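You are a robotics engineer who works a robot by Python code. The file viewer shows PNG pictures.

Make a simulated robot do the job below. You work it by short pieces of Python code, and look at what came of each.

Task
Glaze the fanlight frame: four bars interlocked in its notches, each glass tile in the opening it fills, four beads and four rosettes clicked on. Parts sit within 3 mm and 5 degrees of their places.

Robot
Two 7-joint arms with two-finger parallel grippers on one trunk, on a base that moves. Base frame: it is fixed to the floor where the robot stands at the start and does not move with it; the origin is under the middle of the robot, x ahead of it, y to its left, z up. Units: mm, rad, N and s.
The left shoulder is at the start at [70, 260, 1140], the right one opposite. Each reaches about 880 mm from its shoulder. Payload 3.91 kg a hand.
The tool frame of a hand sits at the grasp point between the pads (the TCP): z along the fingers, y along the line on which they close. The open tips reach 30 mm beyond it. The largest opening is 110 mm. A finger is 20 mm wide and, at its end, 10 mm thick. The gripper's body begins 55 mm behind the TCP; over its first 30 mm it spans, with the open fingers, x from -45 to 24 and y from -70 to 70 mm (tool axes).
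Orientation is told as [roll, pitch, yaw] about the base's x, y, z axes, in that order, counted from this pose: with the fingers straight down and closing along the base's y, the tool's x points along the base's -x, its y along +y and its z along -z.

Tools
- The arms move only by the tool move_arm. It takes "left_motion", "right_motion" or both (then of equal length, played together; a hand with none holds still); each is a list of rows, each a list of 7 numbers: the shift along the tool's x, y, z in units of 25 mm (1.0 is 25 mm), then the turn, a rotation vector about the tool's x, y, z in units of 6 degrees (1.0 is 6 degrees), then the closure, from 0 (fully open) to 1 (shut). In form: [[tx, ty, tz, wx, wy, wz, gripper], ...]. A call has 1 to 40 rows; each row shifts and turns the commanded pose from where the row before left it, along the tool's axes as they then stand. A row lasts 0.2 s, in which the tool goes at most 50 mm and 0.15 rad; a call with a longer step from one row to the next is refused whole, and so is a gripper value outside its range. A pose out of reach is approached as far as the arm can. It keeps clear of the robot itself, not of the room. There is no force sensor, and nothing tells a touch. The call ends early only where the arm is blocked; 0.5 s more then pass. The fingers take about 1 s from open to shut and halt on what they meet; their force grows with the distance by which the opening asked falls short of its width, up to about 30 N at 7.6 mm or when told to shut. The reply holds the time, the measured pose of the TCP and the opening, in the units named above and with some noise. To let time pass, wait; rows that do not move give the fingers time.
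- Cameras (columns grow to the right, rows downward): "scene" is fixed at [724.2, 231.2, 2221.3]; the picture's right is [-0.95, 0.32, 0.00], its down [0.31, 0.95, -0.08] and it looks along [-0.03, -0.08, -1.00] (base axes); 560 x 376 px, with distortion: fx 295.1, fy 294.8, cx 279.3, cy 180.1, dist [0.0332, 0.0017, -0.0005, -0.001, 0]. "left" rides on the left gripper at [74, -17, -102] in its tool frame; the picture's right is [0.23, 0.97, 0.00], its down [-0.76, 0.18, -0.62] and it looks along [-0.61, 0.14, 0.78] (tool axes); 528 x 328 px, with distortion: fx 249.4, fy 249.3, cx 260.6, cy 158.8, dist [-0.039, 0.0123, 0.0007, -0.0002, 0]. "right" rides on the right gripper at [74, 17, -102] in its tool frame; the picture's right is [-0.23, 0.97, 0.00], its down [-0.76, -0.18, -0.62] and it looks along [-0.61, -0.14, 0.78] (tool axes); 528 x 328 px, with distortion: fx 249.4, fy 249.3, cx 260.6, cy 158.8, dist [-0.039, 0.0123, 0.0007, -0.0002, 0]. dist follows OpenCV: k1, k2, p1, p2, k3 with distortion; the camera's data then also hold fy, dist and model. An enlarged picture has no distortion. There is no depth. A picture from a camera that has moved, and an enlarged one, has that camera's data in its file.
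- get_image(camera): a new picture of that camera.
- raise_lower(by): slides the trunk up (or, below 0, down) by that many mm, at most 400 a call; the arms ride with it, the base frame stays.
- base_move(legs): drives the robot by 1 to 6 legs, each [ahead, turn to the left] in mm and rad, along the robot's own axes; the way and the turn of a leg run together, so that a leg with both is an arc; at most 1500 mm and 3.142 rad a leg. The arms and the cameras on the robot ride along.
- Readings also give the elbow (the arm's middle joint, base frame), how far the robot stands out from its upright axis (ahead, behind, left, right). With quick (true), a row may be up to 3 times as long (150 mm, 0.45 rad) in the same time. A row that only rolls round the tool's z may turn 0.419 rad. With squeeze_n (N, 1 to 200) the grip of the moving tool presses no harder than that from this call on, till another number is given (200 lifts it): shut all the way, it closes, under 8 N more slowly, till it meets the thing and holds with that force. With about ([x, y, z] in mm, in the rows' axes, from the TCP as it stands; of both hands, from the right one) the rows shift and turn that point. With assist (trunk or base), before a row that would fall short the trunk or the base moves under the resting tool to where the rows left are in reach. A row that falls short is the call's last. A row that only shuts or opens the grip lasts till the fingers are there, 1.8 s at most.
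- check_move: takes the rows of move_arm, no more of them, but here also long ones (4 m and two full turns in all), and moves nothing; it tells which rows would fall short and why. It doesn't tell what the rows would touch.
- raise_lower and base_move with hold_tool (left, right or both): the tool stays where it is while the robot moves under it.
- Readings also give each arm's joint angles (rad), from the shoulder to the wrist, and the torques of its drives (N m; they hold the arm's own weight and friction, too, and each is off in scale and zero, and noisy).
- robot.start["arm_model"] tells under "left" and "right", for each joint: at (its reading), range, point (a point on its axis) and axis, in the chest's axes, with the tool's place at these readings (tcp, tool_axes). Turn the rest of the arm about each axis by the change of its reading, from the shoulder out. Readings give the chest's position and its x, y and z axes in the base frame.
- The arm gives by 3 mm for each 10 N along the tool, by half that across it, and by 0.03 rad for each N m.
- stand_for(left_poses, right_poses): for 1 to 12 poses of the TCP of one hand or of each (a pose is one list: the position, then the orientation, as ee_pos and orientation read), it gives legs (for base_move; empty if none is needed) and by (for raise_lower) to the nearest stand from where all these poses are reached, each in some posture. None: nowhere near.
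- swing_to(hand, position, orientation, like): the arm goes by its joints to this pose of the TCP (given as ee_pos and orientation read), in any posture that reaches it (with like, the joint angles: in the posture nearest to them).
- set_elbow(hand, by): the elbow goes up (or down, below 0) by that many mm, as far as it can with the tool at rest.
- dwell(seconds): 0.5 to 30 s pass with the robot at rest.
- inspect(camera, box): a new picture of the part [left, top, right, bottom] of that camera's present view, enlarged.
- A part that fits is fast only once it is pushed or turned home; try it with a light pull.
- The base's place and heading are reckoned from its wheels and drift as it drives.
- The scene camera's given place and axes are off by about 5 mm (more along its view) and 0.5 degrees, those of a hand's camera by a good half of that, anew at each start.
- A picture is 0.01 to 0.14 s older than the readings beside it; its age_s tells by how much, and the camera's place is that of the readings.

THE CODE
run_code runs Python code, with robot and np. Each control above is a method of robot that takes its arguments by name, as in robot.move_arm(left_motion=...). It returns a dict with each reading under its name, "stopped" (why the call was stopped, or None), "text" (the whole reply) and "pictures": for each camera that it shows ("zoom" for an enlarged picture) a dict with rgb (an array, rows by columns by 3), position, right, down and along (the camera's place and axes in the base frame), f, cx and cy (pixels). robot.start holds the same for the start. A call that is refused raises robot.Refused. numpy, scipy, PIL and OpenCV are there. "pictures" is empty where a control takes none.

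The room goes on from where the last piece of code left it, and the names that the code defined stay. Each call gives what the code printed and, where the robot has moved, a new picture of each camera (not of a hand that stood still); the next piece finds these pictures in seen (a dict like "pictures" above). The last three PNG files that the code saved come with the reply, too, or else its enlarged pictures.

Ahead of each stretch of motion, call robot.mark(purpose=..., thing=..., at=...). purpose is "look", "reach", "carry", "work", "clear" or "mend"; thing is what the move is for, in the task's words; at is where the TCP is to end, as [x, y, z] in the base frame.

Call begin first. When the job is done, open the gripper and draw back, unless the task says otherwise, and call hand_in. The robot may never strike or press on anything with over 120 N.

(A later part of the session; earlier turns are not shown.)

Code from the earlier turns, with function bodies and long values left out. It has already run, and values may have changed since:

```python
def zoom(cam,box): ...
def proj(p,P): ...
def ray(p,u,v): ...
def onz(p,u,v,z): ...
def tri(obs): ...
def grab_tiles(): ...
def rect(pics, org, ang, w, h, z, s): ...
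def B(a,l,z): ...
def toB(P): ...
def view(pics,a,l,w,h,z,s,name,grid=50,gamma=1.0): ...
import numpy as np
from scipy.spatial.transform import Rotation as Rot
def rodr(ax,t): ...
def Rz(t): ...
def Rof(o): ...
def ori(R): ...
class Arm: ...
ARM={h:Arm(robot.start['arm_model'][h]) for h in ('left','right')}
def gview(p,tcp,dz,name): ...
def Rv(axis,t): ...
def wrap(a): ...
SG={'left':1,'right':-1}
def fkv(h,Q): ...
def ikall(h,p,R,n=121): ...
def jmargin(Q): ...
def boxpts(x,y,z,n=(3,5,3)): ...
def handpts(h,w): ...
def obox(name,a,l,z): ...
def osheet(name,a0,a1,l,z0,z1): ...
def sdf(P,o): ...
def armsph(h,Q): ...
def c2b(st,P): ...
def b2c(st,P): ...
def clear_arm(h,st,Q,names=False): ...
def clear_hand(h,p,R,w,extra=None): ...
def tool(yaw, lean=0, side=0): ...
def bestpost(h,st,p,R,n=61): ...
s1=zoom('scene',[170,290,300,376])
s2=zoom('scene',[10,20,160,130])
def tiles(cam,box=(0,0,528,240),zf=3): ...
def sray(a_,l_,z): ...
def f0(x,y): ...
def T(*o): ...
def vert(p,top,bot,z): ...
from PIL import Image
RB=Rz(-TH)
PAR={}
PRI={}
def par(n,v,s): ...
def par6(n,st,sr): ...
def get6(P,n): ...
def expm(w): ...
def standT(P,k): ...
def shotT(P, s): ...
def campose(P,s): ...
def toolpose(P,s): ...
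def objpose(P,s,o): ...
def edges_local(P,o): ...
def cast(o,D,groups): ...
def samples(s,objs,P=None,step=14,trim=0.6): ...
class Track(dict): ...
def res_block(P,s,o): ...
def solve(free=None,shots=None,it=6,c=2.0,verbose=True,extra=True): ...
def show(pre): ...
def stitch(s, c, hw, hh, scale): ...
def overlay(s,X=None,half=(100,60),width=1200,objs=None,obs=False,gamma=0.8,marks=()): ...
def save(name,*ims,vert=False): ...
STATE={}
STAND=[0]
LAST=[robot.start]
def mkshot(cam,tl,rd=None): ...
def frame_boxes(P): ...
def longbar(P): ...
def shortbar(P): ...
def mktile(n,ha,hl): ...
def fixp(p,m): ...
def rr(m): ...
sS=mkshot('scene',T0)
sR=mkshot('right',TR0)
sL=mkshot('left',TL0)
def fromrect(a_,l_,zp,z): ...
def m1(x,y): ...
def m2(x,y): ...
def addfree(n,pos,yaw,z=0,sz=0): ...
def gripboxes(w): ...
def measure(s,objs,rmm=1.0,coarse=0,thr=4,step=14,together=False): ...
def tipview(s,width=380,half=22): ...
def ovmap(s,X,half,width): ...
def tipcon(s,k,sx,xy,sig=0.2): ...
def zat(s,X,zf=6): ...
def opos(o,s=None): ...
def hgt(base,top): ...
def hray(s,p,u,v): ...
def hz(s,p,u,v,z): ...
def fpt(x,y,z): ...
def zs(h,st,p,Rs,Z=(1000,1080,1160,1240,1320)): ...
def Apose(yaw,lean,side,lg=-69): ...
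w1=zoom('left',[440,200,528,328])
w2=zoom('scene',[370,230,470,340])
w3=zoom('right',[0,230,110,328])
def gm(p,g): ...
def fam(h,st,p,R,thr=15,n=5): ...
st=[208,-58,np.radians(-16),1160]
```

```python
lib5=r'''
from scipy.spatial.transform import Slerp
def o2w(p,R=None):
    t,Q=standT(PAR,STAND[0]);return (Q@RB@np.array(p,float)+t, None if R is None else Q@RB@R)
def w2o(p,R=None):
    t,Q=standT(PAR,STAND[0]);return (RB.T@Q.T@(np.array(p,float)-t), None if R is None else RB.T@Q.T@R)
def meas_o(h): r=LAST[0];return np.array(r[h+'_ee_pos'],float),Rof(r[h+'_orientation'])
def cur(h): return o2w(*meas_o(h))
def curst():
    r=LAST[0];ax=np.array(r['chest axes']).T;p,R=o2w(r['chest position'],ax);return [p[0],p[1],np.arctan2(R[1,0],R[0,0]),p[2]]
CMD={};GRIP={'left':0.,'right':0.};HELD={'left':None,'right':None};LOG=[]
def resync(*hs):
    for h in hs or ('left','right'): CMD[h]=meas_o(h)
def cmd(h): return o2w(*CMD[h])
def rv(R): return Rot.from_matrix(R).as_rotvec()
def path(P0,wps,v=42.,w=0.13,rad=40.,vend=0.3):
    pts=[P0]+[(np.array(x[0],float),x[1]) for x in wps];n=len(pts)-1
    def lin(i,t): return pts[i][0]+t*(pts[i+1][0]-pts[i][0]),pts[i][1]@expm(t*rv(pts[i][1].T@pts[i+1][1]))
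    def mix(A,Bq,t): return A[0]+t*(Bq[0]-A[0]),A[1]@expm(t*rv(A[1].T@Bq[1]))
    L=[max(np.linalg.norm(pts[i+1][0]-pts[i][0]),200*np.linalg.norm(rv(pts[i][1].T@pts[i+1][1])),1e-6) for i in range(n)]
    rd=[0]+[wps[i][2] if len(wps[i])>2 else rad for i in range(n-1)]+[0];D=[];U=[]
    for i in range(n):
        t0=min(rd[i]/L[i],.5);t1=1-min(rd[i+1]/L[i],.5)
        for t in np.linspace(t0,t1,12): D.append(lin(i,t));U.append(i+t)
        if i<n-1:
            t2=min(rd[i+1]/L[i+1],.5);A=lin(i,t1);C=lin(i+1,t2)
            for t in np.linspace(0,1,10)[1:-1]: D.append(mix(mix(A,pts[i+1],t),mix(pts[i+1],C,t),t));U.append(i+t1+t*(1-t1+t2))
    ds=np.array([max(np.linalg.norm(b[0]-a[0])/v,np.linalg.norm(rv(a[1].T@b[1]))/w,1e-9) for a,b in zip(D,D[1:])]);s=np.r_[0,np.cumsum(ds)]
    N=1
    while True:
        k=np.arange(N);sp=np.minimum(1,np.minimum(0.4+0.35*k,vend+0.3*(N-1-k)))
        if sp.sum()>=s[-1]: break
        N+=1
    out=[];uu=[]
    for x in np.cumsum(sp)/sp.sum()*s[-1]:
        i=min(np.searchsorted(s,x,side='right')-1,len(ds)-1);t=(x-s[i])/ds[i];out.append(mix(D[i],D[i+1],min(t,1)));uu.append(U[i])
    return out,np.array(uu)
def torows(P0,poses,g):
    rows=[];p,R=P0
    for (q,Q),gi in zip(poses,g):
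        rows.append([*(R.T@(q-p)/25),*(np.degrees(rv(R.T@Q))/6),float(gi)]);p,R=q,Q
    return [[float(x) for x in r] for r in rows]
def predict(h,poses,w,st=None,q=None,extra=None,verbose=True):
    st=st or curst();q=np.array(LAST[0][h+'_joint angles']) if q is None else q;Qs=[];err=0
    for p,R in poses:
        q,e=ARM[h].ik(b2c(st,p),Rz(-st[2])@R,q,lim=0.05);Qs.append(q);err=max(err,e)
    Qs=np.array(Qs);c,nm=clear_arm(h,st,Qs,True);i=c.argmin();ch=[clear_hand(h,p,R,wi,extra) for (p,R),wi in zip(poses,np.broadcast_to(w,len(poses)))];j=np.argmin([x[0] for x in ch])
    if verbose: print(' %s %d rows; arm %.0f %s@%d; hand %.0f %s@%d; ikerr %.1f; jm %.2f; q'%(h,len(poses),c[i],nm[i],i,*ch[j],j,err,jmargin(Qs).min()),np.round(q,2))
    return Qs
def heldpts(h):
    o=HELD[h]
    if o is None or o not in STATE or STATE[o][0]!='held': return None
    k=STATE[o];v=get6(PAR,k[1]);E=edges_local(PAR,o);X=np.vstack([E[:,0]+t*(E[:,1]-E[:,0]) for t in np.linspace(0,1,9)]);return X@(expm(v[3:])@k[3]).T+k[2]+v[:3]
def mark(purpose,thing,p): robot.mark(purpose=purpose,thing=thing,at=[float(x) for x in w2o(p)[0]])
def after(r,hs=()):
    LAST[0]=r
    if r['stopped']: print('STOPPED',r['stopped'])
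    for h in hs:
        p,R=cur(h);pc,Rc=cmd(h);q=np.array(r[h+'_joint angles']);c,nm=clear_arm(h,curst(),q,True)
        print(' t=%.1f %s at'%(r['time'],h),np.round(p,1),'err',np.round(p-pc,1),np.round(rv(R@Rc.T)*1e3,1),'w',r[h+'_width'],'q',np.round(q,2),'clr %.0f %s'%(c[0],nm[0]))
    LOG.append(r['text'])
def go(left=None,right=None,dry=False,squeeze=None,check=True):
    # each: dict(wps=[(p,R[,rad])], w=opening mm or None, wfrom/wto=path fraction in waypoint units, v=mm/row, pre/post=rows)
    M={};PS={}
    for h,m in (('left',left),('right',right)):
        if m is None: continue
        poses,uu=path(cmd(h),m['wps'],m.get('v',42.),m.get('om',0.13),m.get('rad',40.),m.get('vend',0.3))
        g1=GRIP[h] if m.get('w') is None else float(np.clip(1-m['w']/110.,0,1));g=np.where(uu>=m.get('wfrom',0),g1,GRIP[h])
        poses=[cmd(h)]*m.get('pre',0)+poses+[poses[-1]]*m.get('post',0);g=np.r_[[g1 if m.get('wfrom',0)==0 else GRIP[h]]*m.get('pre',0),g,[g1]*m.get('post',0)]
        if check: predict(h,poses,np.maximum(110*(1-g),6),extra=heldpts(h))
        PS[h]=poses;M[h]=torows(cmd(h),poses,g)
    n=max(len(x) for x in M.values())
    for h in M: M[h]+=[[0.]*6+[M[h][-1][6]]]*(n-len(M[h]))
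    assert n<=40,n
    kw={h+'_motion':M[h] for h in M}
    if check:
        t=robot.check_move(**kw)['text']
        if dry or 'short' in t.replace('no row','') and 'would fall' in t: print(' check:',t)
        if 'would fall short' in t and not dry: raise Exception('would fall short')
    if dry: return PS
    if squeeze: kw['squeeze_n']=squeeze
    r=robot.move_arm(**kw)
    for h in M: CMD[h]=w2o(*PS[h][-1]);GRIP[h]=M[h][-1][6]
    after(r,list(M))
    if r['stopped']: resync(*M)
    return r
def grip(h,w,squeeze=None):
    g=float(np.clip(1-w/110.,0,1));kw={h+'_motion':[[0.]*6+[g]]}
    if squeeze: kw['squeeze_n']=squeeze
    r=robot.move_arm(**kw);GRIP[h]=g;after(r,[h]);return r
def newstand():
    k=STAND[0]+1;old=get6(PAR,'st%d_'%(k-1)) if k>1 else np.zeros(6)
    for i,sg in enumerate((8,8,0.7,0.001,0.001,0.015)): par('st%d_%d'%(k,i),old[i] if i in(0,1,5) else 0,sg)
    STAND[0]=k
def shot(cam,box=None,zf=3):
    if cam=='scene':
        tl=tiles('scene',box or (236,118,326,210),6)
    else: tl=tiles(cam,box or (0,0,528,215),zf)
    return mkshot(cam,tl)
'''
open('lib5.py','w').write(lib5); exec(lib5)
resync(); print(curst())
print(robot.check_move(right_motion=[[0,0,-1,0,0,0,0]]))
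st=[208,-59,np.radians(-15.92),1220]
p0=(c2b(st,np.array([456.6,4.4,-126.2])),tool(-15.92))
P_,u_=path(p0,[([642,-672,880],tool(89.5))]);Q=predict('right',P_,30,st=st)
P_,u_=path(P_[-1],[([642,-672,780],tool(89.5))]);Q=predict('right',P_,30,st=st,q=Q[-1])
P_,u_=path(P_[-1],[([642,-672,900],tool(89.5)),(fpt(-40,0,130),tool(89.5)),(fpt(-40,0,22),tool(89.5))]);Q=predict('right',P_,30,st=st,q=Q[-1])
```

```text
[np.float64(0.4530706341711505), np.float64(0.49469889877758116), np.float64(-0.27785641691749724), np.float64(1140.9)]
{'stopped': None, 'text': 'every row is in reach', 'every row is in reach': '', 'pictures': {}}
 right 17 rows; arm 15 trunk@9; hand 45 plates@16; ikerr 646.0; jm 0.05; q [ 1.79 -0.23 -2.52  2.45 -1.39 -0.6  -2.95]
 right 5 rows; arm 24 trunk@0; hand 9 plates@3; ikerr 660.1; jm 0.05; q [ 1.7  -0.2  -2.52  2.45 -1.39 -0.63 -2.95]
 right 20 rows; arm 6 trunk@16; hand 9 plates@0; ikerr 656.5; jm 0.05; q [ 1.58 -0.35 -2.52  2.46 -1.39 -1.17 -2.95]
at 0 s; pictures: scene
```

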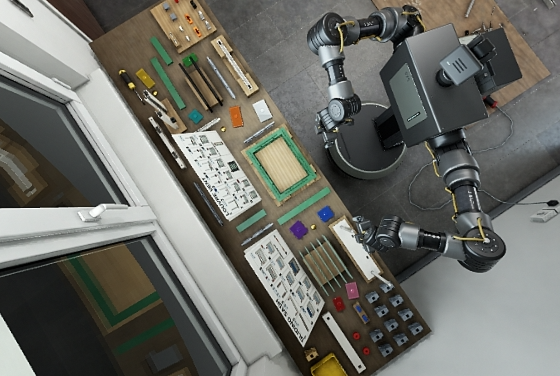

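```python
mark('reach','long bar (right)',[642,-672,880])
r=robot.raise_lower(by=80); after(r); print(r['text'])
r=robot.base_move(legs=[[215,0]]); after(r); print(r['text']); newstand(); resync()
print(curst(),cur('left')[0],cur('right')[0])
```

```text
time: 1.6
left_ee_pos: [450.0, 445.7, 1099.2]
left_orientation: [0.001, 0.0, 0.0]
left_width: 110.1
left_joint angles: [-0.545, 2.299, 0.471, 1.951, -1.138, 0.483, 2.428]
left_joint torques: [14.47, 10.24, 4.85, -3.59, -0.13, 0.24, -0.08]
left_elbow: [230.9, 531.2, 1427.5]
right_ee_pos: [456.4, 5.6, 1092.4]
right_orientation: [0.0, 0.001, 0.001]
right_width: 110.2
right_joint angles: [2.026, 0.007, -1.709, 1.716, -1.367, 0.431, -2.991]
right_joint torques: [21.44, 3.03, 7.72, -2.06, 0.09, 0.04, -0.23]
right_elbow: [409.4, -233.8, 1380.8]
trunk travel left (down, up): [-730.0, 210.0]
robot x, y, heading: [-2.1, 5.2, -0.004]
stands out: [504.0, 284.0, 618.0, 323.0]
chest position: [0.9, -0.3, 1218.8]
chest axes: [[1.0, 0.0, -0.0006], [0.0, 1.0, -0.0004], [0.0006, 0.0004, 1.0]]
time: 3.9
left_ee_pos: [660.1, 446.3, 1099.6]
left_orientation: [0.001, -0.001, 0.001]
left_width: 110.1
left_joint angles: [-0.543, 2.299, 0.471, 1.951, -1.14, 0.485, 2.426]
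left_joint torques: [14.13, 10.14, 4.63, -3.22, 0.02, 0.06, -0.01]
left_elbow: [439.1, 535.5, 1429.4]
right_ee_pos: [667.6, 6.6, 1093.6]
right_orientation: [0.0, 0.0, 0.002]
right_width: 110.2
right_joint angles: [2.028, 0.007, -1.709, 1.716, -1.368, 0.433, -2.991]
right_joint torques: [20.74, 2.72, 6.39, -1.5, 0.15, -0.17, -0.03]
right_elbow: [625.9, -230.8, 1382.7]
trunk travel left (down, up): [-730.0, 210.0]
robot x, y, heading: [213.3, -1.8, 0.0]
stands out: [503.0, 284.0, 617.0, 323.0]
chest position: [211.3, -0.1, 1220.0]
chest axes: [[1.0, 0.0008, 0.001], [-0.0008, 1.0, -0.0001], [-0.001, 0.0001, 1.0]]
[np.float64(203.16829025787564), np.float64(-58.05467968813195), np.float64(-0.27705641708816386), np.float64(1220.0)] [ 757.2   248.12 1099.6 ] [ 643.8  -176.77 1093.6 ]
at 4 s; pictures: scene, right, left
```

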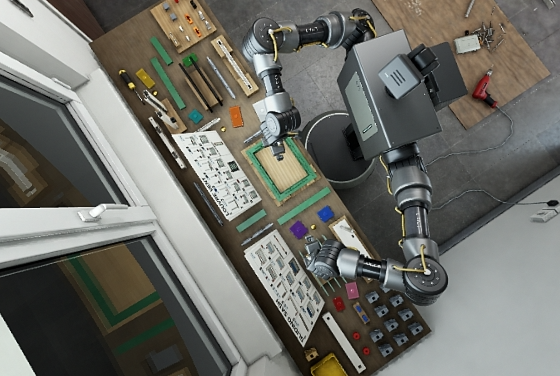

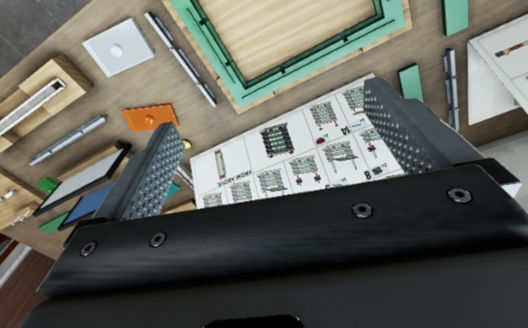

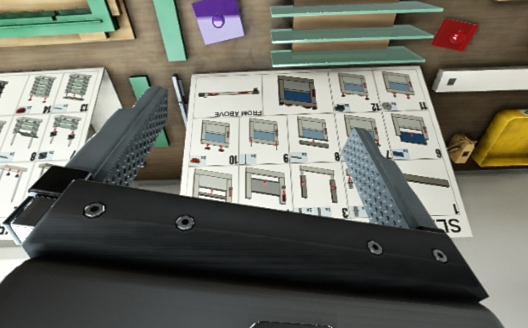

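```python
sR1=shot('right',(0,0,528,240),3); sL1=shot('left',(0,0,528,250),3)
for s in (sR,sR1,sL,sL1): print(s['cam'],s['tR'].T@(s['t']-s['tp']),rv(s['tR'].T@s['R'])*1000)
print(measure(sR1,list(STATE),1.2,8,together=True)); print(measure(sL1,list(STATE),1.2,8,together=True))
solve(free=lambda k:k.startswith('st'),shots=[sR1,sL1],verbose=False)
for n in range(2):
    measure(sR1,list(STATE),1.0,2.5 if n==0 else 0); measure(sL1,list(STATE),1.0,2.5 if n==0 else 0); solve(verbose=n==1)
show(('scene_','left_','right_','zt','g_','F.','st1'))
a=zoom('right',[396,0,528,160]);b=zoom('left',[0,50,220,260]);c=zoom('right',[20,100,200,240])
save('v.png',gm(a,0.8),gm(b,0.8),gm(c,0.7))
```

```text
right [  73.28   18.07 -102.1 ] [-477.   -602.85 1723.68]
right [  73.17   17.35 -101.7 ] [-477.54 -605.36 1722.63]
left [  73.5   -16.1  -101.19] [-565.01 -449.28 1287.35]
left [  73.91  -16.72 -102.09] [-567.14 -451.64 1286.05]
F:390/1.27[-1.2, -1.0] B:53/0.93 C:40/1.58 D:69/0.53 E1:34/1.65 E2:12/1.29 teal:1/1.66 white:51/1.00 orange:28/0.69 green:1/2.04
F:103/0.56[-0.8, -0.6] C:11/0.26 E1:58/0.61 E2:9/0.56 red:11/1.17 purple:17/0.95
s0:F 307/0.14 s0:A 66/0.08 s0:B 48/0.08 s0:C 46/0.08 s0:D 46/0.17 s0:E1 32/0.09 s0:E2 31/0.17 s0:E3 34/0.03 s0:E4 35/0.16 s0:red 17/0.26 s0:blue 11/0.37 s0:teal 22/0.05 s0:yellow 18/0.04 s0:white 27/0.17 s0:orange 21/0.07 s0:green 3/0.31 s0:purple 18/0.23 s0:pink 16/0.14 r1:F 497/0.09 r1:D 51/0.08 r1:E1 79/0.14 r1:blue 46/0.17 r1:purple 53/0.18 r1:white 9/0.26 l2:F 263/0.09 l2:E1 77/0.15 l2:blue 63/0.18 l2:purple 31/0.04 l2:pink 38/0.18 l2:red 20/0.10 r3:F 393/0.09 r3:B 56/0.10 r3:C 40/0.12 r3:D 64/0.06 r3:E1 32/0.14 r3:E2 12/0.24 r3:E4 2/0.39 r3:teal 1/0.28 r3:white 52/0.17 r3:orange 29/0.13 r3:green 7/0.15 l4:F 102/0.14 l4:C 10/0.10 l4:E1 58/0.10 l4:E2 9/0.12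 l4:red 12/0.06 l4:purple 17/0.27
scene_0=-0.77(2.70) scene_1=0.63(2.01) scene_2=6.79(1.36) scene_3=-0.0032(0.0014) scene_4=0.0009(0.0018) scene_5=-0.0006(0.0009) left_0=-2.13(0.21) left_1=-1.94(0.34) left_2=-2.59(1.24) left_3=-0.0078(0.0012) left_4=0.0004(0.0011) left_5=0.0030(0.0009) right_0=-4.79(0.20) right_1=1.43(0.35) right_2=1.89(1.21) right_3=-0.0057(0.0011) right_4=0.0017(0.0010) right_5=0.0004(0.0009) zt=741.62(1.24) F.a=641.13(0.66) F.l=-134.88(0.39) F.y=-0.0071(0.0009) F.z=27.77(0.16) g_o=1.31(0.46) g_x=9.71(0.11) g_z=29.97(0.39) st1_0=0.69(0.50) st1_1=0.29(0.46) st1_2=0.27(0.36) st1_3=0.0007(0.0007) st1_4=-0.0005(0.0009) st1_5=0.0004(0.0010)
at 4 s; pictures: v.png
```

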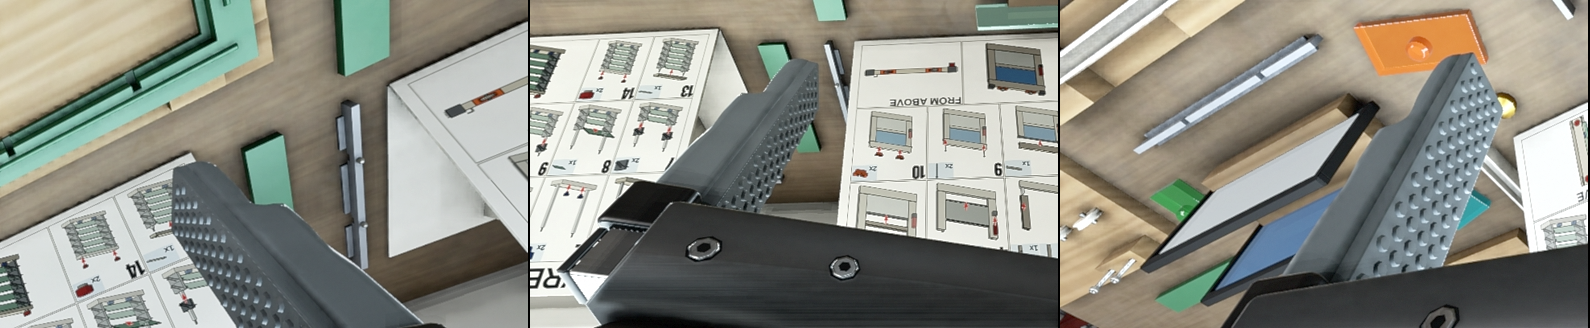

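```python
a=zoom('left',[120,160,208,214]);b=zoom('left',[420,170,528,300]);c=zoom('left',[0,215,100,300])
save('v.png',gm(a,0.8),gm(b,0.9),gm(c,0.8))
def sillpts(z):
    P0=hz(sS,s1,470,238,z);P1=hz(sS,s2,345,180,z);return np.array([P0+t*(P1-P0) for t in np.linspace(0,1,150)])
im=overlay(sL1,None,width=1500,objs=[],marks=[sillpts(z) for z in (850,900,950,1000)])
Image.fromarray(im).save('v2.png')
```

```text
at 4 s; pictures: v.png, v2.png
```

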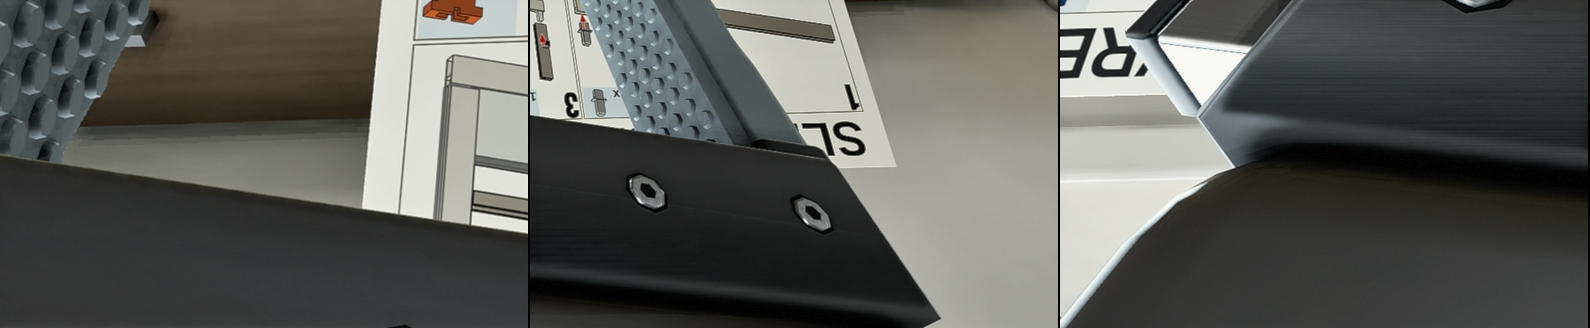

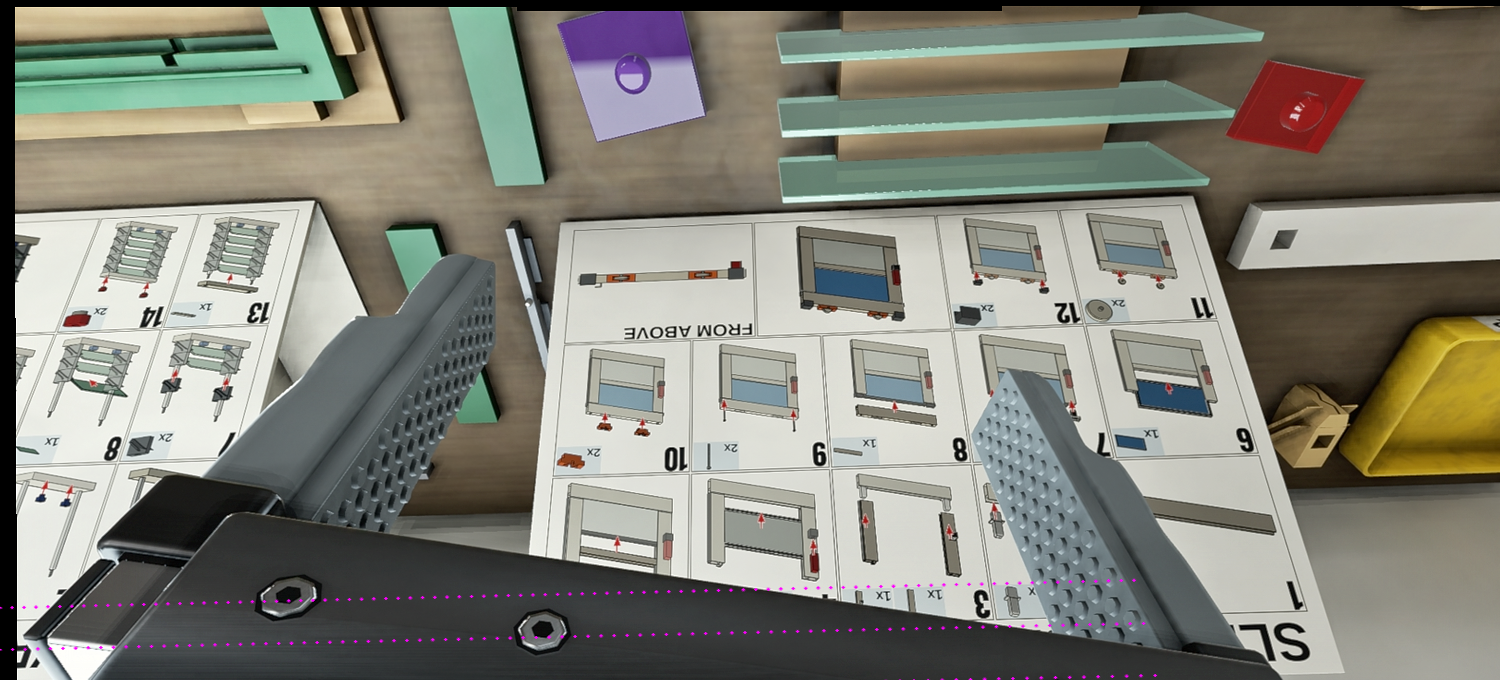

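```python
for v_ in (98,125,181):
    print(v_,[hz(sL1,c,40,v_,z) for z in (900,950,1000,1030)])
for z in (900,950,1000,1030): print(z,sillpts(z)[[0,75,-1]].ravel())
def pick(s,p,u,v): return hray(s,p,u,v)
def tri2(*rs):
    A=np.zeros((3,3));b_=np.zeros(3)
    for o,d in rs: d=d/np.linalg.norm(d);M=np.eye(3)-np.outer(d,d);A+=M;b_+=M@o
    X=np.linalg.solve(A,b_);return X,np.array([np.linalg.norm(np.cross(X-o,d/np.linalg.norm(d))) for o,d in rs])
def rray(a_,l_,zp):
    d=sS['R'].T@(np.array([a_,l_,zp])-sS['t']);t,R=campose(PAR,sS);return t,R@d
cp=zoom('right',[20,100,200,240])
print('plate far top',tri2(pick(sR1,cp,82,271),rray(*m2(1259,707))))
print('plate near top',tri2(pick(sR1,cp,283,183),rray(*m2(892,700))))
X=[636,0,0]
save('v.png',overlay(sS,[1100,-100,742],(120,60),700,objs=[],marks=[sillpts(950)]),overlay(sL1,[1075,-250,960],(120,60),700,objs=[],gamma=1.5))
```

```text
98 [array([1124.96, -355.18,  900.  ]), array([1051.26, -255.23,  950.  ]), array([ 977.56, -155.29, 1000.  ]), array([ 933.33,  -95.32, 1030.  ])]
125 [array([1152.33, -376.06,  900.  ]), array([1074.11, -272.67,  950.  ]), array([ 995.89, -169.27, 1000.  ]), array([ 948.96, -107.23, 1030.  ])]
181 [array([1215.36, -424.14,  900.  ]), array([1126.74, -312.81,  950.  ]), array([1038.11, -201.48, 1000.  ]), array([ 984.94, -134.68, 1030.  ])]
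900 [1092.86  512.96  900.   1082.88 -201.73  900.   1073.04 -906.89  900.  ]
950 [1080.22  494.34  950.   1070.62 -193.17  950.   1061.15 -871.51  950.  ]
1000 [1067.58  475.71 1000.   1058.36 -184.61 1000.   1049.26 -836.12 1000.  ]
1030 [1059.99  464.53 1030.   1051.   -179.47 1030.   1042.13 -814.89 1030.  ]
plate far top (array([ 713.35, -787.55,  860.61]), array([1.24, 1.24]))
plate near top (array([ 723.16, -546.24,  854.85]), array([8.2, 8.2]))
at 4 s; pictures: v.png
```

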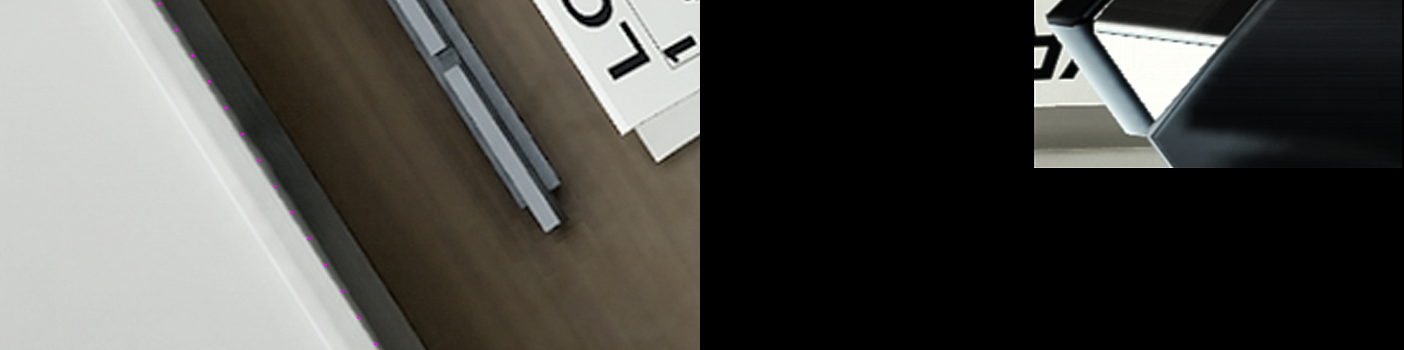

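```python
obox('sill',(1068,1400),(-880,500),(950,988)); obox('wall',(1128,1400),(-2000,2000),(0,2500))
obox('plates',(709,784),(-546,-792),(740,860))
obox('strutL',(900,1011),(-200,-310),(740,900)); obox('strutS',(930,1033),(270,380),(740,900))
def swingsim(h,q1,st=None):
    st=st or curst();q0=np.array(LAST[0][h+'_joint angles']);Q=q0+np.linspace(0,1,30)[:,None]*(q1-q0);f=fkv(h,Q);P=c2b(st,f['p']);c,nm=clear_arm(h,st,Q,True)
    ch=[clear_hand(h,p,Rz(st[2])@R,110*(1-GRIP[h]),heldpts(h)) for p,R in zip(P,f['R'])]
    print('arm',c.min().round(),nm[c.argmin()],'hand',min(ch),'tcp',P[::6].round().tolist(),'elbow',c2b(st,f['E'])[::10].round().tolist())
def near(h,p,R,qref,st=None):
    st=st or curst();Q=ikall(h,b2c(st,np.array(p,float)),Rz(-st[2])@R,241);return Q[np.linalg.norm(Q-qref,axis=1).argmin()]
def swing(h,p,R,q):
    po,Ro=w2o(p,R);r=robot.swing_to(hand=h,position=[float(x) for x in po],orientation=[float(x) for x in ori(Ro)],like=[float(x) for x in q]);CMD[h]=(po,Ro);after(r,[h]);return r
pB,RBb=opos('B');yB=np.degrees(PAR['B.y']);print(pB,yB)
q1=near('right',pB+[0,0,230],tool(90+yB),[1.6,0.7,-2.1,1.2,-1.1,0.1,0.1]);print(q1);swingsim('right',q1)
P_,u_=path((pB+[0,0,230],tool(90+yB)),[(pB+[0,0,38],tool(90+yB))]);Q=predict('right',P_,30,q=q1)
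P_,u_=path(P_[-1],[(pB+[0,0,130],tool(90+yB)),(fpt(-40,0,110),tool(89.5)),(fpt(-40,0,22),tool(89.5))]);Q=predict('right',P_,8,q=Q[-1])
```

```text
[ 641.99 -671.63  741.62] -0.4547920663929741
[ 1.82  0.76 -2.07  1.2  -1.34  0.28  0.15]
arm 42.0 trunk hand (np.float64(116.6), 'plates') tcp [[644.0, -179.0, 1093.0], [691.0, -261.0, 1084.0], [718.0, -360.0, 1065.0], [719.0, -469.0, 1037.0], [690.0, -581.0, 1003.0]] elbow [[536.0, -394.0, 1383.0], [515.0, -491.0, 1353.0], [470.0, -577.0, 1315.0]]
 right 7 rows; arm 50 plates@6; hand 10 plates@5; ikerr 0.0; jm 0.16; q [ 1.43  0.66 -2.1   0.95 -0.99  0.24  0.13]
 right 19 rows; arm 31 trunk@18; hand 10 plates@0; ikerr 0.0; jm 0.12; q [ 1.37 -0.13 -1.93  1.57 -1.24 -0.2   1.44]
at 4 s; pictures: none, as the robot has not moved
```

```python
q1=near('right',pB+[0,0,220],tool(90+yB),[1.9,0.7,-2.3,1.25,-1.15,0.35,0.3]);print(q1)
mark('reach','long bar (right)',pB+[0,0,38])
r=swing('right',pB+[0,0,220],tool(90+yB),q1)
s5=shot('right'); print(measure(s5,list(STATE),1.0,4,together=True)); solve(verbose=False); print(measure(s5,list(STATE),1.0));solve(verbose=False)
show(('right_','zt','g_z','B.','st1','sh%d'%s5['id'],'sh3','sh1_'))
save('v.png',overlay(s5,None,width=1300))
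```

```text
[ 1.9   0.73 -2.31  1.25 -1.16  0.39  0.25]
 t=7.9 right at [ 642.8 -672.2  961.8] err [ 0.8 -0.6  0.2] [-1.3 -1.4  0.7] w 110.2 q [ 1.88  0.74 -2.25  1.25 -1.2   0.36  0.22] clr 149 trunk
B:91/0.24 E3:40/0.49 teal:4/1.16 white:13/1.90 orange:12/2.16
B:91/0.05 E3:40/0.03 teal:3/0.15 white:14/0.09 orange:12/0.29
right_0=-4.86(0.19) right_1=1.65(0.32) right_2=0.75(0.90) right_3=-0.0053(0.0010) right_4=0.0020(0.0008) right_5=0.0003(0.0008) zt=743.06(0.88) sh1_0=0.14(0.29) sh1_1=0.27(0.30) sh1_2=-0.03(0.28) sh1_3=-0.0007(0.0008) sh1_4=0.0001(0.0008) sh1_5=0.0001(0.0008) B.a=641.32(0.68) B.l=-670.70(0.58) B.y=-0.0079(0.0012) B.z=0.0000(0.0000) g_z=30.01(0.39) st1_0=0.55(0.46) st1_1=0.29(0.45) st1_2=0.05(0.34) st1_3=0.0009(0.0006) st1_4=-0.0002(0.0008) st1_5=0.0005(0.0009) sh3_0=0.12(0.29) sh3_1=-0.06(0.30) sh3_2=0.30(0.26) sh3_3=0.0004(0.0008) sh3_4=-0.0009(0.0008) sh3_5=-0.0004(0.0007) sh5_0=-0.02(0.32) sh5_1=-0.14(0.34) sh5_2=-0.30(0.31) sh5_3=-0.0006(0.0009) sh5_4=0.0005(0.0009) sh5_5=0.0002(0.0009)
at 8 s; pictures: scene, right, v.png
```

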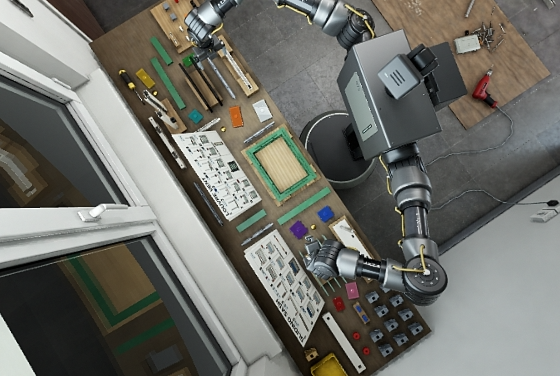

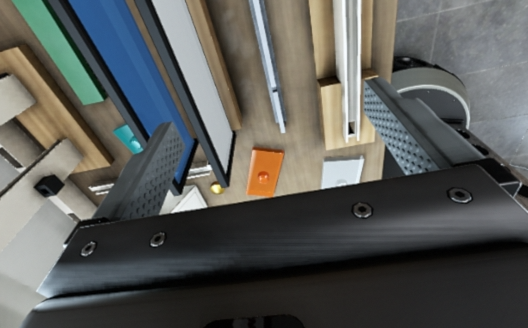

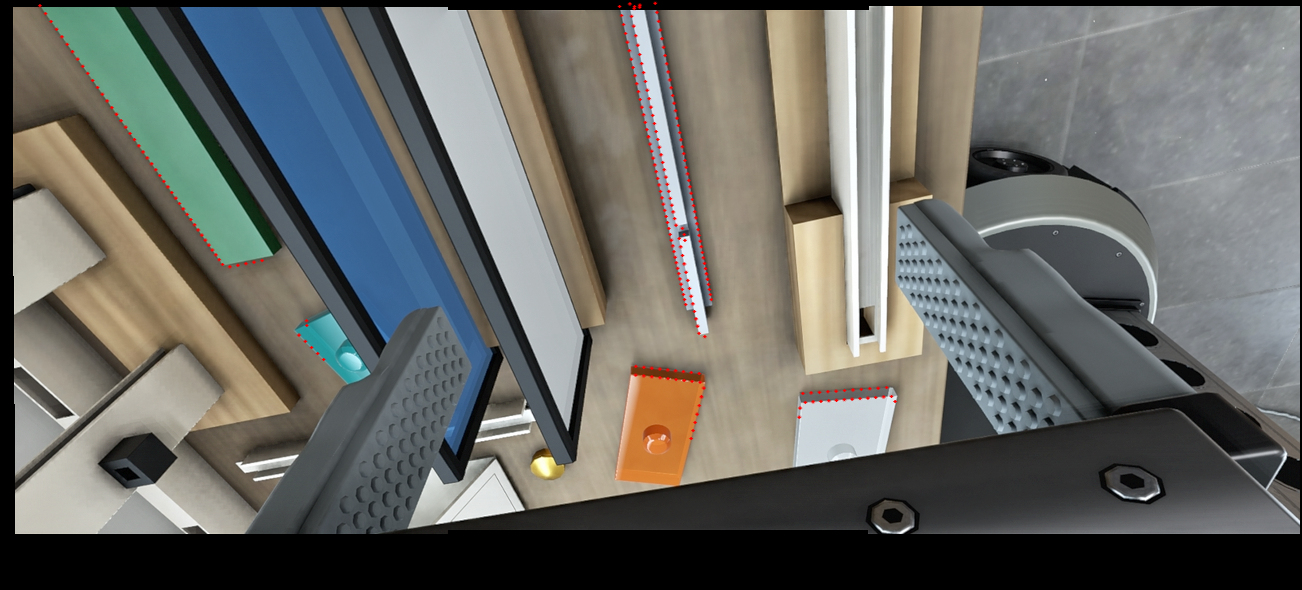

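```python
def ovray(s,x,y,width=1300):
    hw=width//2;scale=hw/1.1;hh=int(scale*0.5);t,R=campose(PAR,s);return t,R@np.array([(x-hw)/scale,(y-hh)/scale-0.17,1])
print('plate',tri2(ovray(s5,575,461),rray(*m2(892,702))))
pB,_=opos('B');yB=np.degrees(PAR['B.y'])
r=go(right=dict(wps=[(pB+[0,0,37+42],tool(90+yB))],w=26,v=32))
s6=shot('right'); print(measure(s6,list(STATE),1.0,2,together=True)); solve(verbose=False); print(measure(s6,list(STATE),0.8));solve(verbose=False)
show(('right_','zt','g_z','B.','b_','sh%d'%s6['id']))
save('v.png',overlay(s6,opos('B')[0]+[0,20,16],(70,45),900),*tipview(s6,300,14))
```

```text
plate (array([ 713.74, -549.91,  857.16]), array([0.75, 0.75]))
 right 7 rows; arm 82 plates@6; hand 20 plates@6; ikerr 0.0; jm 0.29; q [ 1.58  0.69 -2.25  1.1  -0.96  0.29  0.23]
 t=9.6 right at [ 642.  -669.9  821.6] err [ 0.6  0.8 -0.5] [-1.1  0.8  0.8] w 25.6 q [ 1.56  0.7  -2.18  1.09 -1.01  0.26  0.2 ] clr 82 plates
B:122/0.42
B:122/0.04
right_0=-4.87(0.18) right_1=1.63(0.31) right_2=0.88(0.89) right_3=-0.0053(0.0010) right_4=0.0022(0.0008) right_5=0.0001(0.0008) zt=742.98(0.88) b_bw=2.99(0.04) b_bh=15.53(0.15) b_fw=7.98(0.05) b_fh=3.47(0.17) b_f0=0.0000(0.4466) b_LL=128.82(0.23) b_LS=91.78(0.19) b_FL=117.01(0.77) b_FS=79.99(0.36) b_bn=3.55(0.18) b_bd=7.71(1.00) b_fg=8.54(0.41) b_pr=2.40(0.00) b_ph=7.00(0.00) B.a=641.44(0.67) B.l=-670.65(0.58) B.y=-0.0082(0.0012) B.z=0.0000(0.0000) g_z=30.00(0.39) sh6_0=-0.17(0.26) sh6_1=0.00(0.35) sh6_2=-0.03(0.34) sh6_3=-0.0001(0.0010) sh6_4=0.0001(0.0010) sh6_5=0.0006(0.0008)
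at 10 s; pictures: scene, right, v.png
```

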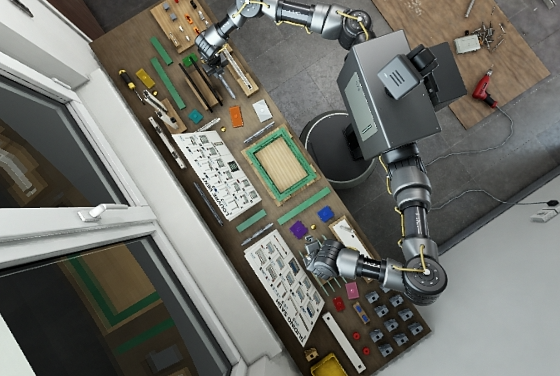

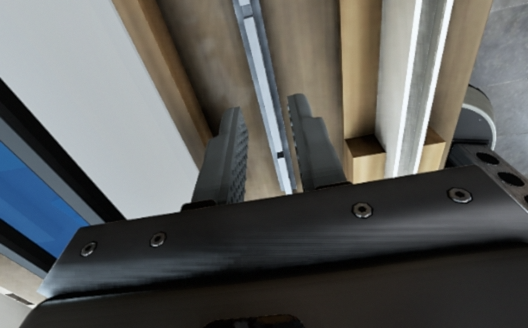

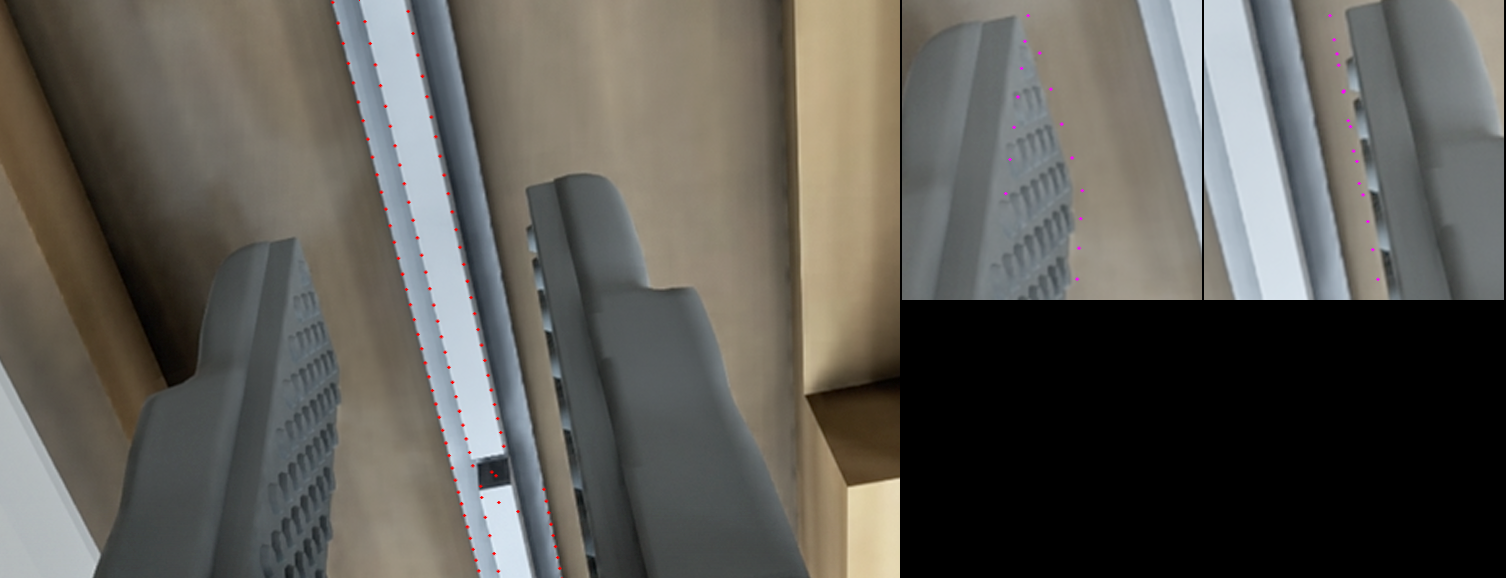

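```python
for k,p_ in ((-1,(114,16)),(1,(142,9))):
    s=s6;tp,tR=toolpose(PAR,s);c,sc_,h=ovmap(s,tp+tR@[0,k*s['w']/2,22],(14,14),300);tipcon(s,k,1,(np.array(p_)-h)/sc_+c)
solve(verbose=False);show(('right_','zt','g_','B.'))
def hold(h,o,sig=(1.0,0.4,1.0,0.01,0.02,0.004)):
    tp,tR=cur(h);t,R=opos(o);n='h%d%s_'%(len(LOG),o);tl=tR.T@(t-tp);Rl=tR.T@R
    for i in range(6): par(n+str(i),0,sig[i])
    STATE[o]=('held',n,tl,Rl,None);HELD[h]=o
    return tl
def heldshot(h,box=None,zf=3):
    s=shot(h,box,zf);s['state']={o:k for o,k in s['state'].items() if k[0]!='held' or o==HELD[h]};return s
pB,_=opos('B');yB=np.degrees(PAR['B.y'])
r=go(right=dict(wps=[(pB+[0,0,36.3],tool(90+yB))],v=22))
r=grip('right',0)
print(hold('right','B'))
s7=heldshot('right');print(measure(s7,['B'],0.8,1.5));solve(free=lambda k:k.startswith('h'),verbose=False);show('h')
save('v.png',overlay(s7,cur('right')[0]+[0,0,-25],(70,45),900))
```

```text
right_0=-4.91(0.16) right_1=1.70(0.30) right_2=1.67(0.57) right_3=-0.0049(0.0009) right_4=0.0022(0.0008) right_5=0.0001(0.0008) zt=742.38(0.66) B.a=641.69(0.66) B.l=-670.57(0.57) B.y=-0.0082(0.0012) B.z=0.0000(0.0000) g_o=1.39(0.16) g_x=9.79(0.08) g_z=29.98(0.39)
 right 4 rows; arm 49 plates@3; hand 10 plates@3; ikerr 0.1; jm 0.38; q [ 1.47  0.67 -2.18  1.01 -0.94  0.26  0.19]
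 t=10.9 right at [ 641.9 -671.2  779.6] err [ 0.2 -0.7  0.9] [-1.   0.7 -0.9] w 25.6 q [ 1.46  0.66 -2.18  0.99 -0.94  0.27  0.17] clr 48 plates
 t=11.7 right at [ 641.1 -671.9  778.9] err [-0.6 -1.4  0.2] [-1.   0.7 -0.9] w 5.1 q [ 1.46  0.66 -2.18  0.99 -0.94  0.27  0.17] clr 49 plates
[-1.41 -0.6  36.48]
B:42/0.43[0.3, -0.5]
h6B_0=0.27(0.31) h6B_1=0.26(0.17) h6B_2=0.81(0.84) h6B_3=-0.0029(0.0064) h6B_4=-0.0166(0.0149) h6B_5=-0.0011(0.0026)
at 12 s; pictures: scene, right, v.png
```

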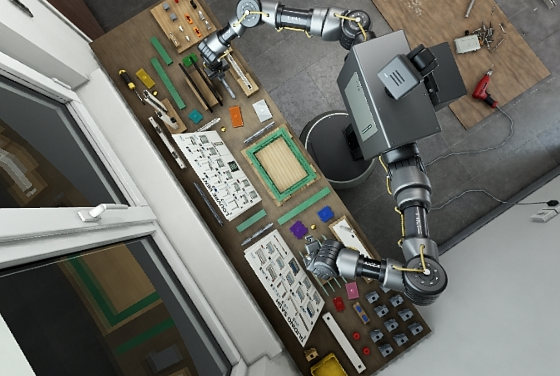

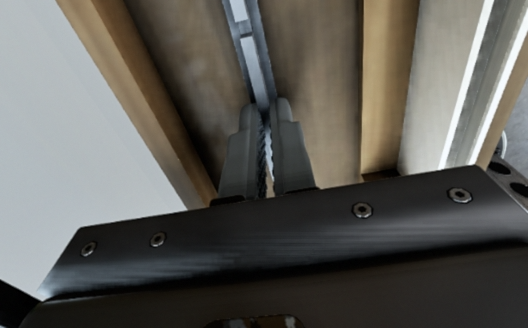

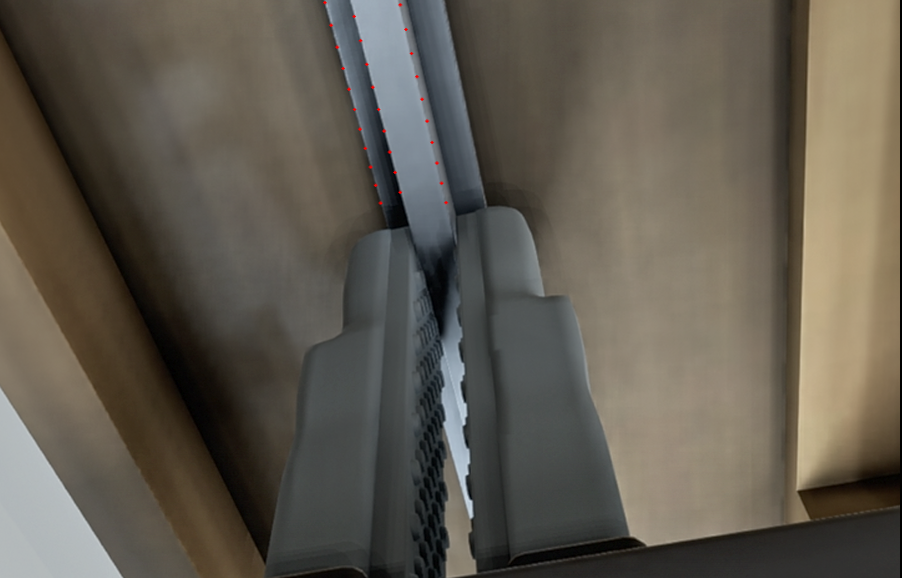

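```python
lib6=r'''
_samples0=samples
def samples(s,objs,P=None,step=14,trim=0.6):
    names,S=_samples0(s,objs,P,step,trim)
    if s['cam']=='scene' and 'occ' in s and len(S):
        t,R=campose(PAR,s);D=np.c_[S[:,2:4],np.ones(len(S))]@R.T;D/=np.linalg.norm(D,axis=1)[:,None];ok=np.ones(len(S),bool)
        for c,r in s['occ']: ok&=np.linalg.norm(np.cross(D,c-t),axis=1)>r
        d,g,n=cast(t,D,s['occb']);ok&=g<0
        S=S[ok]
    return names,S
def sceneshot(box=None,hs=None):
    s=shot('scene',box);st=curst();s['occ']=[];s['occb']=[]
    for h in ('left','right'):
        P,r=armsph(h,np.array(LAST[0][h+'_joint angles']));s['occ']+=list(zip(c2b(st,P[0]),r+9));g=SG[h];w=LAST[0][h+'_width']
        s['occb'].append((*cur(h),np.array([[-28,28,-62,62,-125,-50],[-52,-20,-21,21,-110,-55],[20,104,-17*g-26,-17*g+26,-135,-85],[-13,13,-w/2-20,w/2+20,-60,32]],float)))
    s['state']={o:k for o,k in s['state'].items() if k[0]!='held'}
    if hs is not None:
        for o,k in hs['state'].items():
            if k[0]=='held': s['state'][o]=k[:4]+(hs,)
    return s
def toolfor(h,loc,Rl=np.eye(3)):
    # tool pose that puts the held thing at frame-local loc
    k=STATE[HELD[h]];v=get6(PAR,k[1]);tl=k[2]+v[:3];Rh=expm(v[3:])@k[3];Ft,FR=opos('F');R=FR@Rl@Rh.T
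    return Ft+FR@np.array(loc,float)-R@tl,R
def inframe(s,o):
    t,R=objpose(PAR,s,o);Ft,FR=objpose(PAR,s,'F');return FR.T@(t-Ft),FR.T@R
def fpt(x,y,z): Ft,FR=opos('F');return Ft+FR@np.array([x,y,z],float)
def ftool(yaw,lean=0,side=0): return opos('F')[1]@tool(yaw,lean,side)
def fit(shots,objs=None,coarse=2.0,local=True):
    fr=(lambda k:k.startswith(('sh','h','st','in')) or '.' in k) if local else None
    for s in shots: measure(s,[o for o in (objs or s['state']) if o in s['state']],0.9,coarse)
    solve(free=fr,verbose=False)
    for s in shots: print(s['cam'],s['id'],measure(s,[o for o in (objs or s['state']) if o in s['state']],0.7))
    solve(free=fr,verbose=False)
'''
open('lib6.py','w').write(lib6); exec(lib6)
PRI['h6B_4']=(0,0.005);PRI['h6B_2']=(0,0.6);solve(free=lambda k:k.startswith('h'),verbose=False)
p1_,R1_=toolfor('right',[PAR['d_n1'],0,12]);print(p1_,ori(R1_))
p0,R0_=cmd('right')
mark('carry','long bar',toolfor('right',[PAR['d_n1'],0,-16])[0])
r=go(right=dict(wps=[(p0+[0,0,85],R0_,45),(p1_+[0,-40,45],R1_,50),(p1_,R1_)]))
s8=heldshot('right');s9=sceneshot(hs=s8);fit([s8,s9],['F','B','D'],local=False)
t,R=inframe(s8,'B');print(t,rv(R)*1000);show(('h6','sh%d'%s8['id'],'d_','zt','F.'))
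save('v.png',overlay(s8,None,width=1300),overlay(s9,fpt(-20,0,0),(190,130),900),vert=True)
```

```text
[ 600.62 -134.99  818.91] [-0.    0.    1.56]
 right 17 rows; arm 32 trunk@16; hand 10 plates@0; ikerr 0.0; jm 0.19; q [ 1.45 -0.14 -1.93  1.65 -1.24 -0.15  1.52]
 t=15.6 right at [ 601.3 -133.3  819.1] err [0.7 1.7 0.1] [ 1.9  4.2 -1.4] w 5.1 q [ 1.51 -0.15 -1.99  1.67 -1.16 -0.1   1.54] clr 31 trunk
right 8 F:536/0.12 B:33/0.34
scene 9 F:243/0.15 B:13/0.23 D:25/0.22
[-40.69   0.69  11.64] [ 0.4   0.56 -5.17]
zt=742.76(0.59) d_Ha=112.72(0.09) d_Hl=149.66(0.11) d_Ra=86.89(0.07) d_Rl=123.81(0.09) d_Ia=80.82(0.08) d_Il=117.78(0.10) d_Na=92.41(0.13) d_Nl=129.50(0.50) d_nw=3.49(0.06) d_n1=-39.81(0.11) d_n2=32.01(0.12) d_m1=-48.88(0.14) d_m2=60.84(0.11) d_T=19.52(0.11) d_D=11.85(0.08) d_Dn=15.73(0.16) d_ra=96.50(0.08) d_rl=133.70(0.11) d_rw=1.0807(0.0392) d_rh=3.79(0.11) d_rLa=66.00(1.00) d_rLl=136.04(0.26) F.a=640.85(0.37) F.l=-134.55(0.32) F.y=-0.0074(0.0008) F.z=27.57(0.15) h6B_0=1.54(0.26) h6B_1=-0.05(0.13) h6B_2=0.78(0.53) h6B_3=0.0001(0.0063) h6B_4=-0.0005(0.0047) h6B_5=0.0056(0.0017) sh8_0=-0.99(0.24) sh8_1=-0.01(0.27) sh8_2=0.08(0.24) sh8_3=-0.0001(0.0008) sh8_4=0.0004(0.0009) sh8_5=0.0005(0.0007)
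at 16 s; pictures: scene, right, v.png
```

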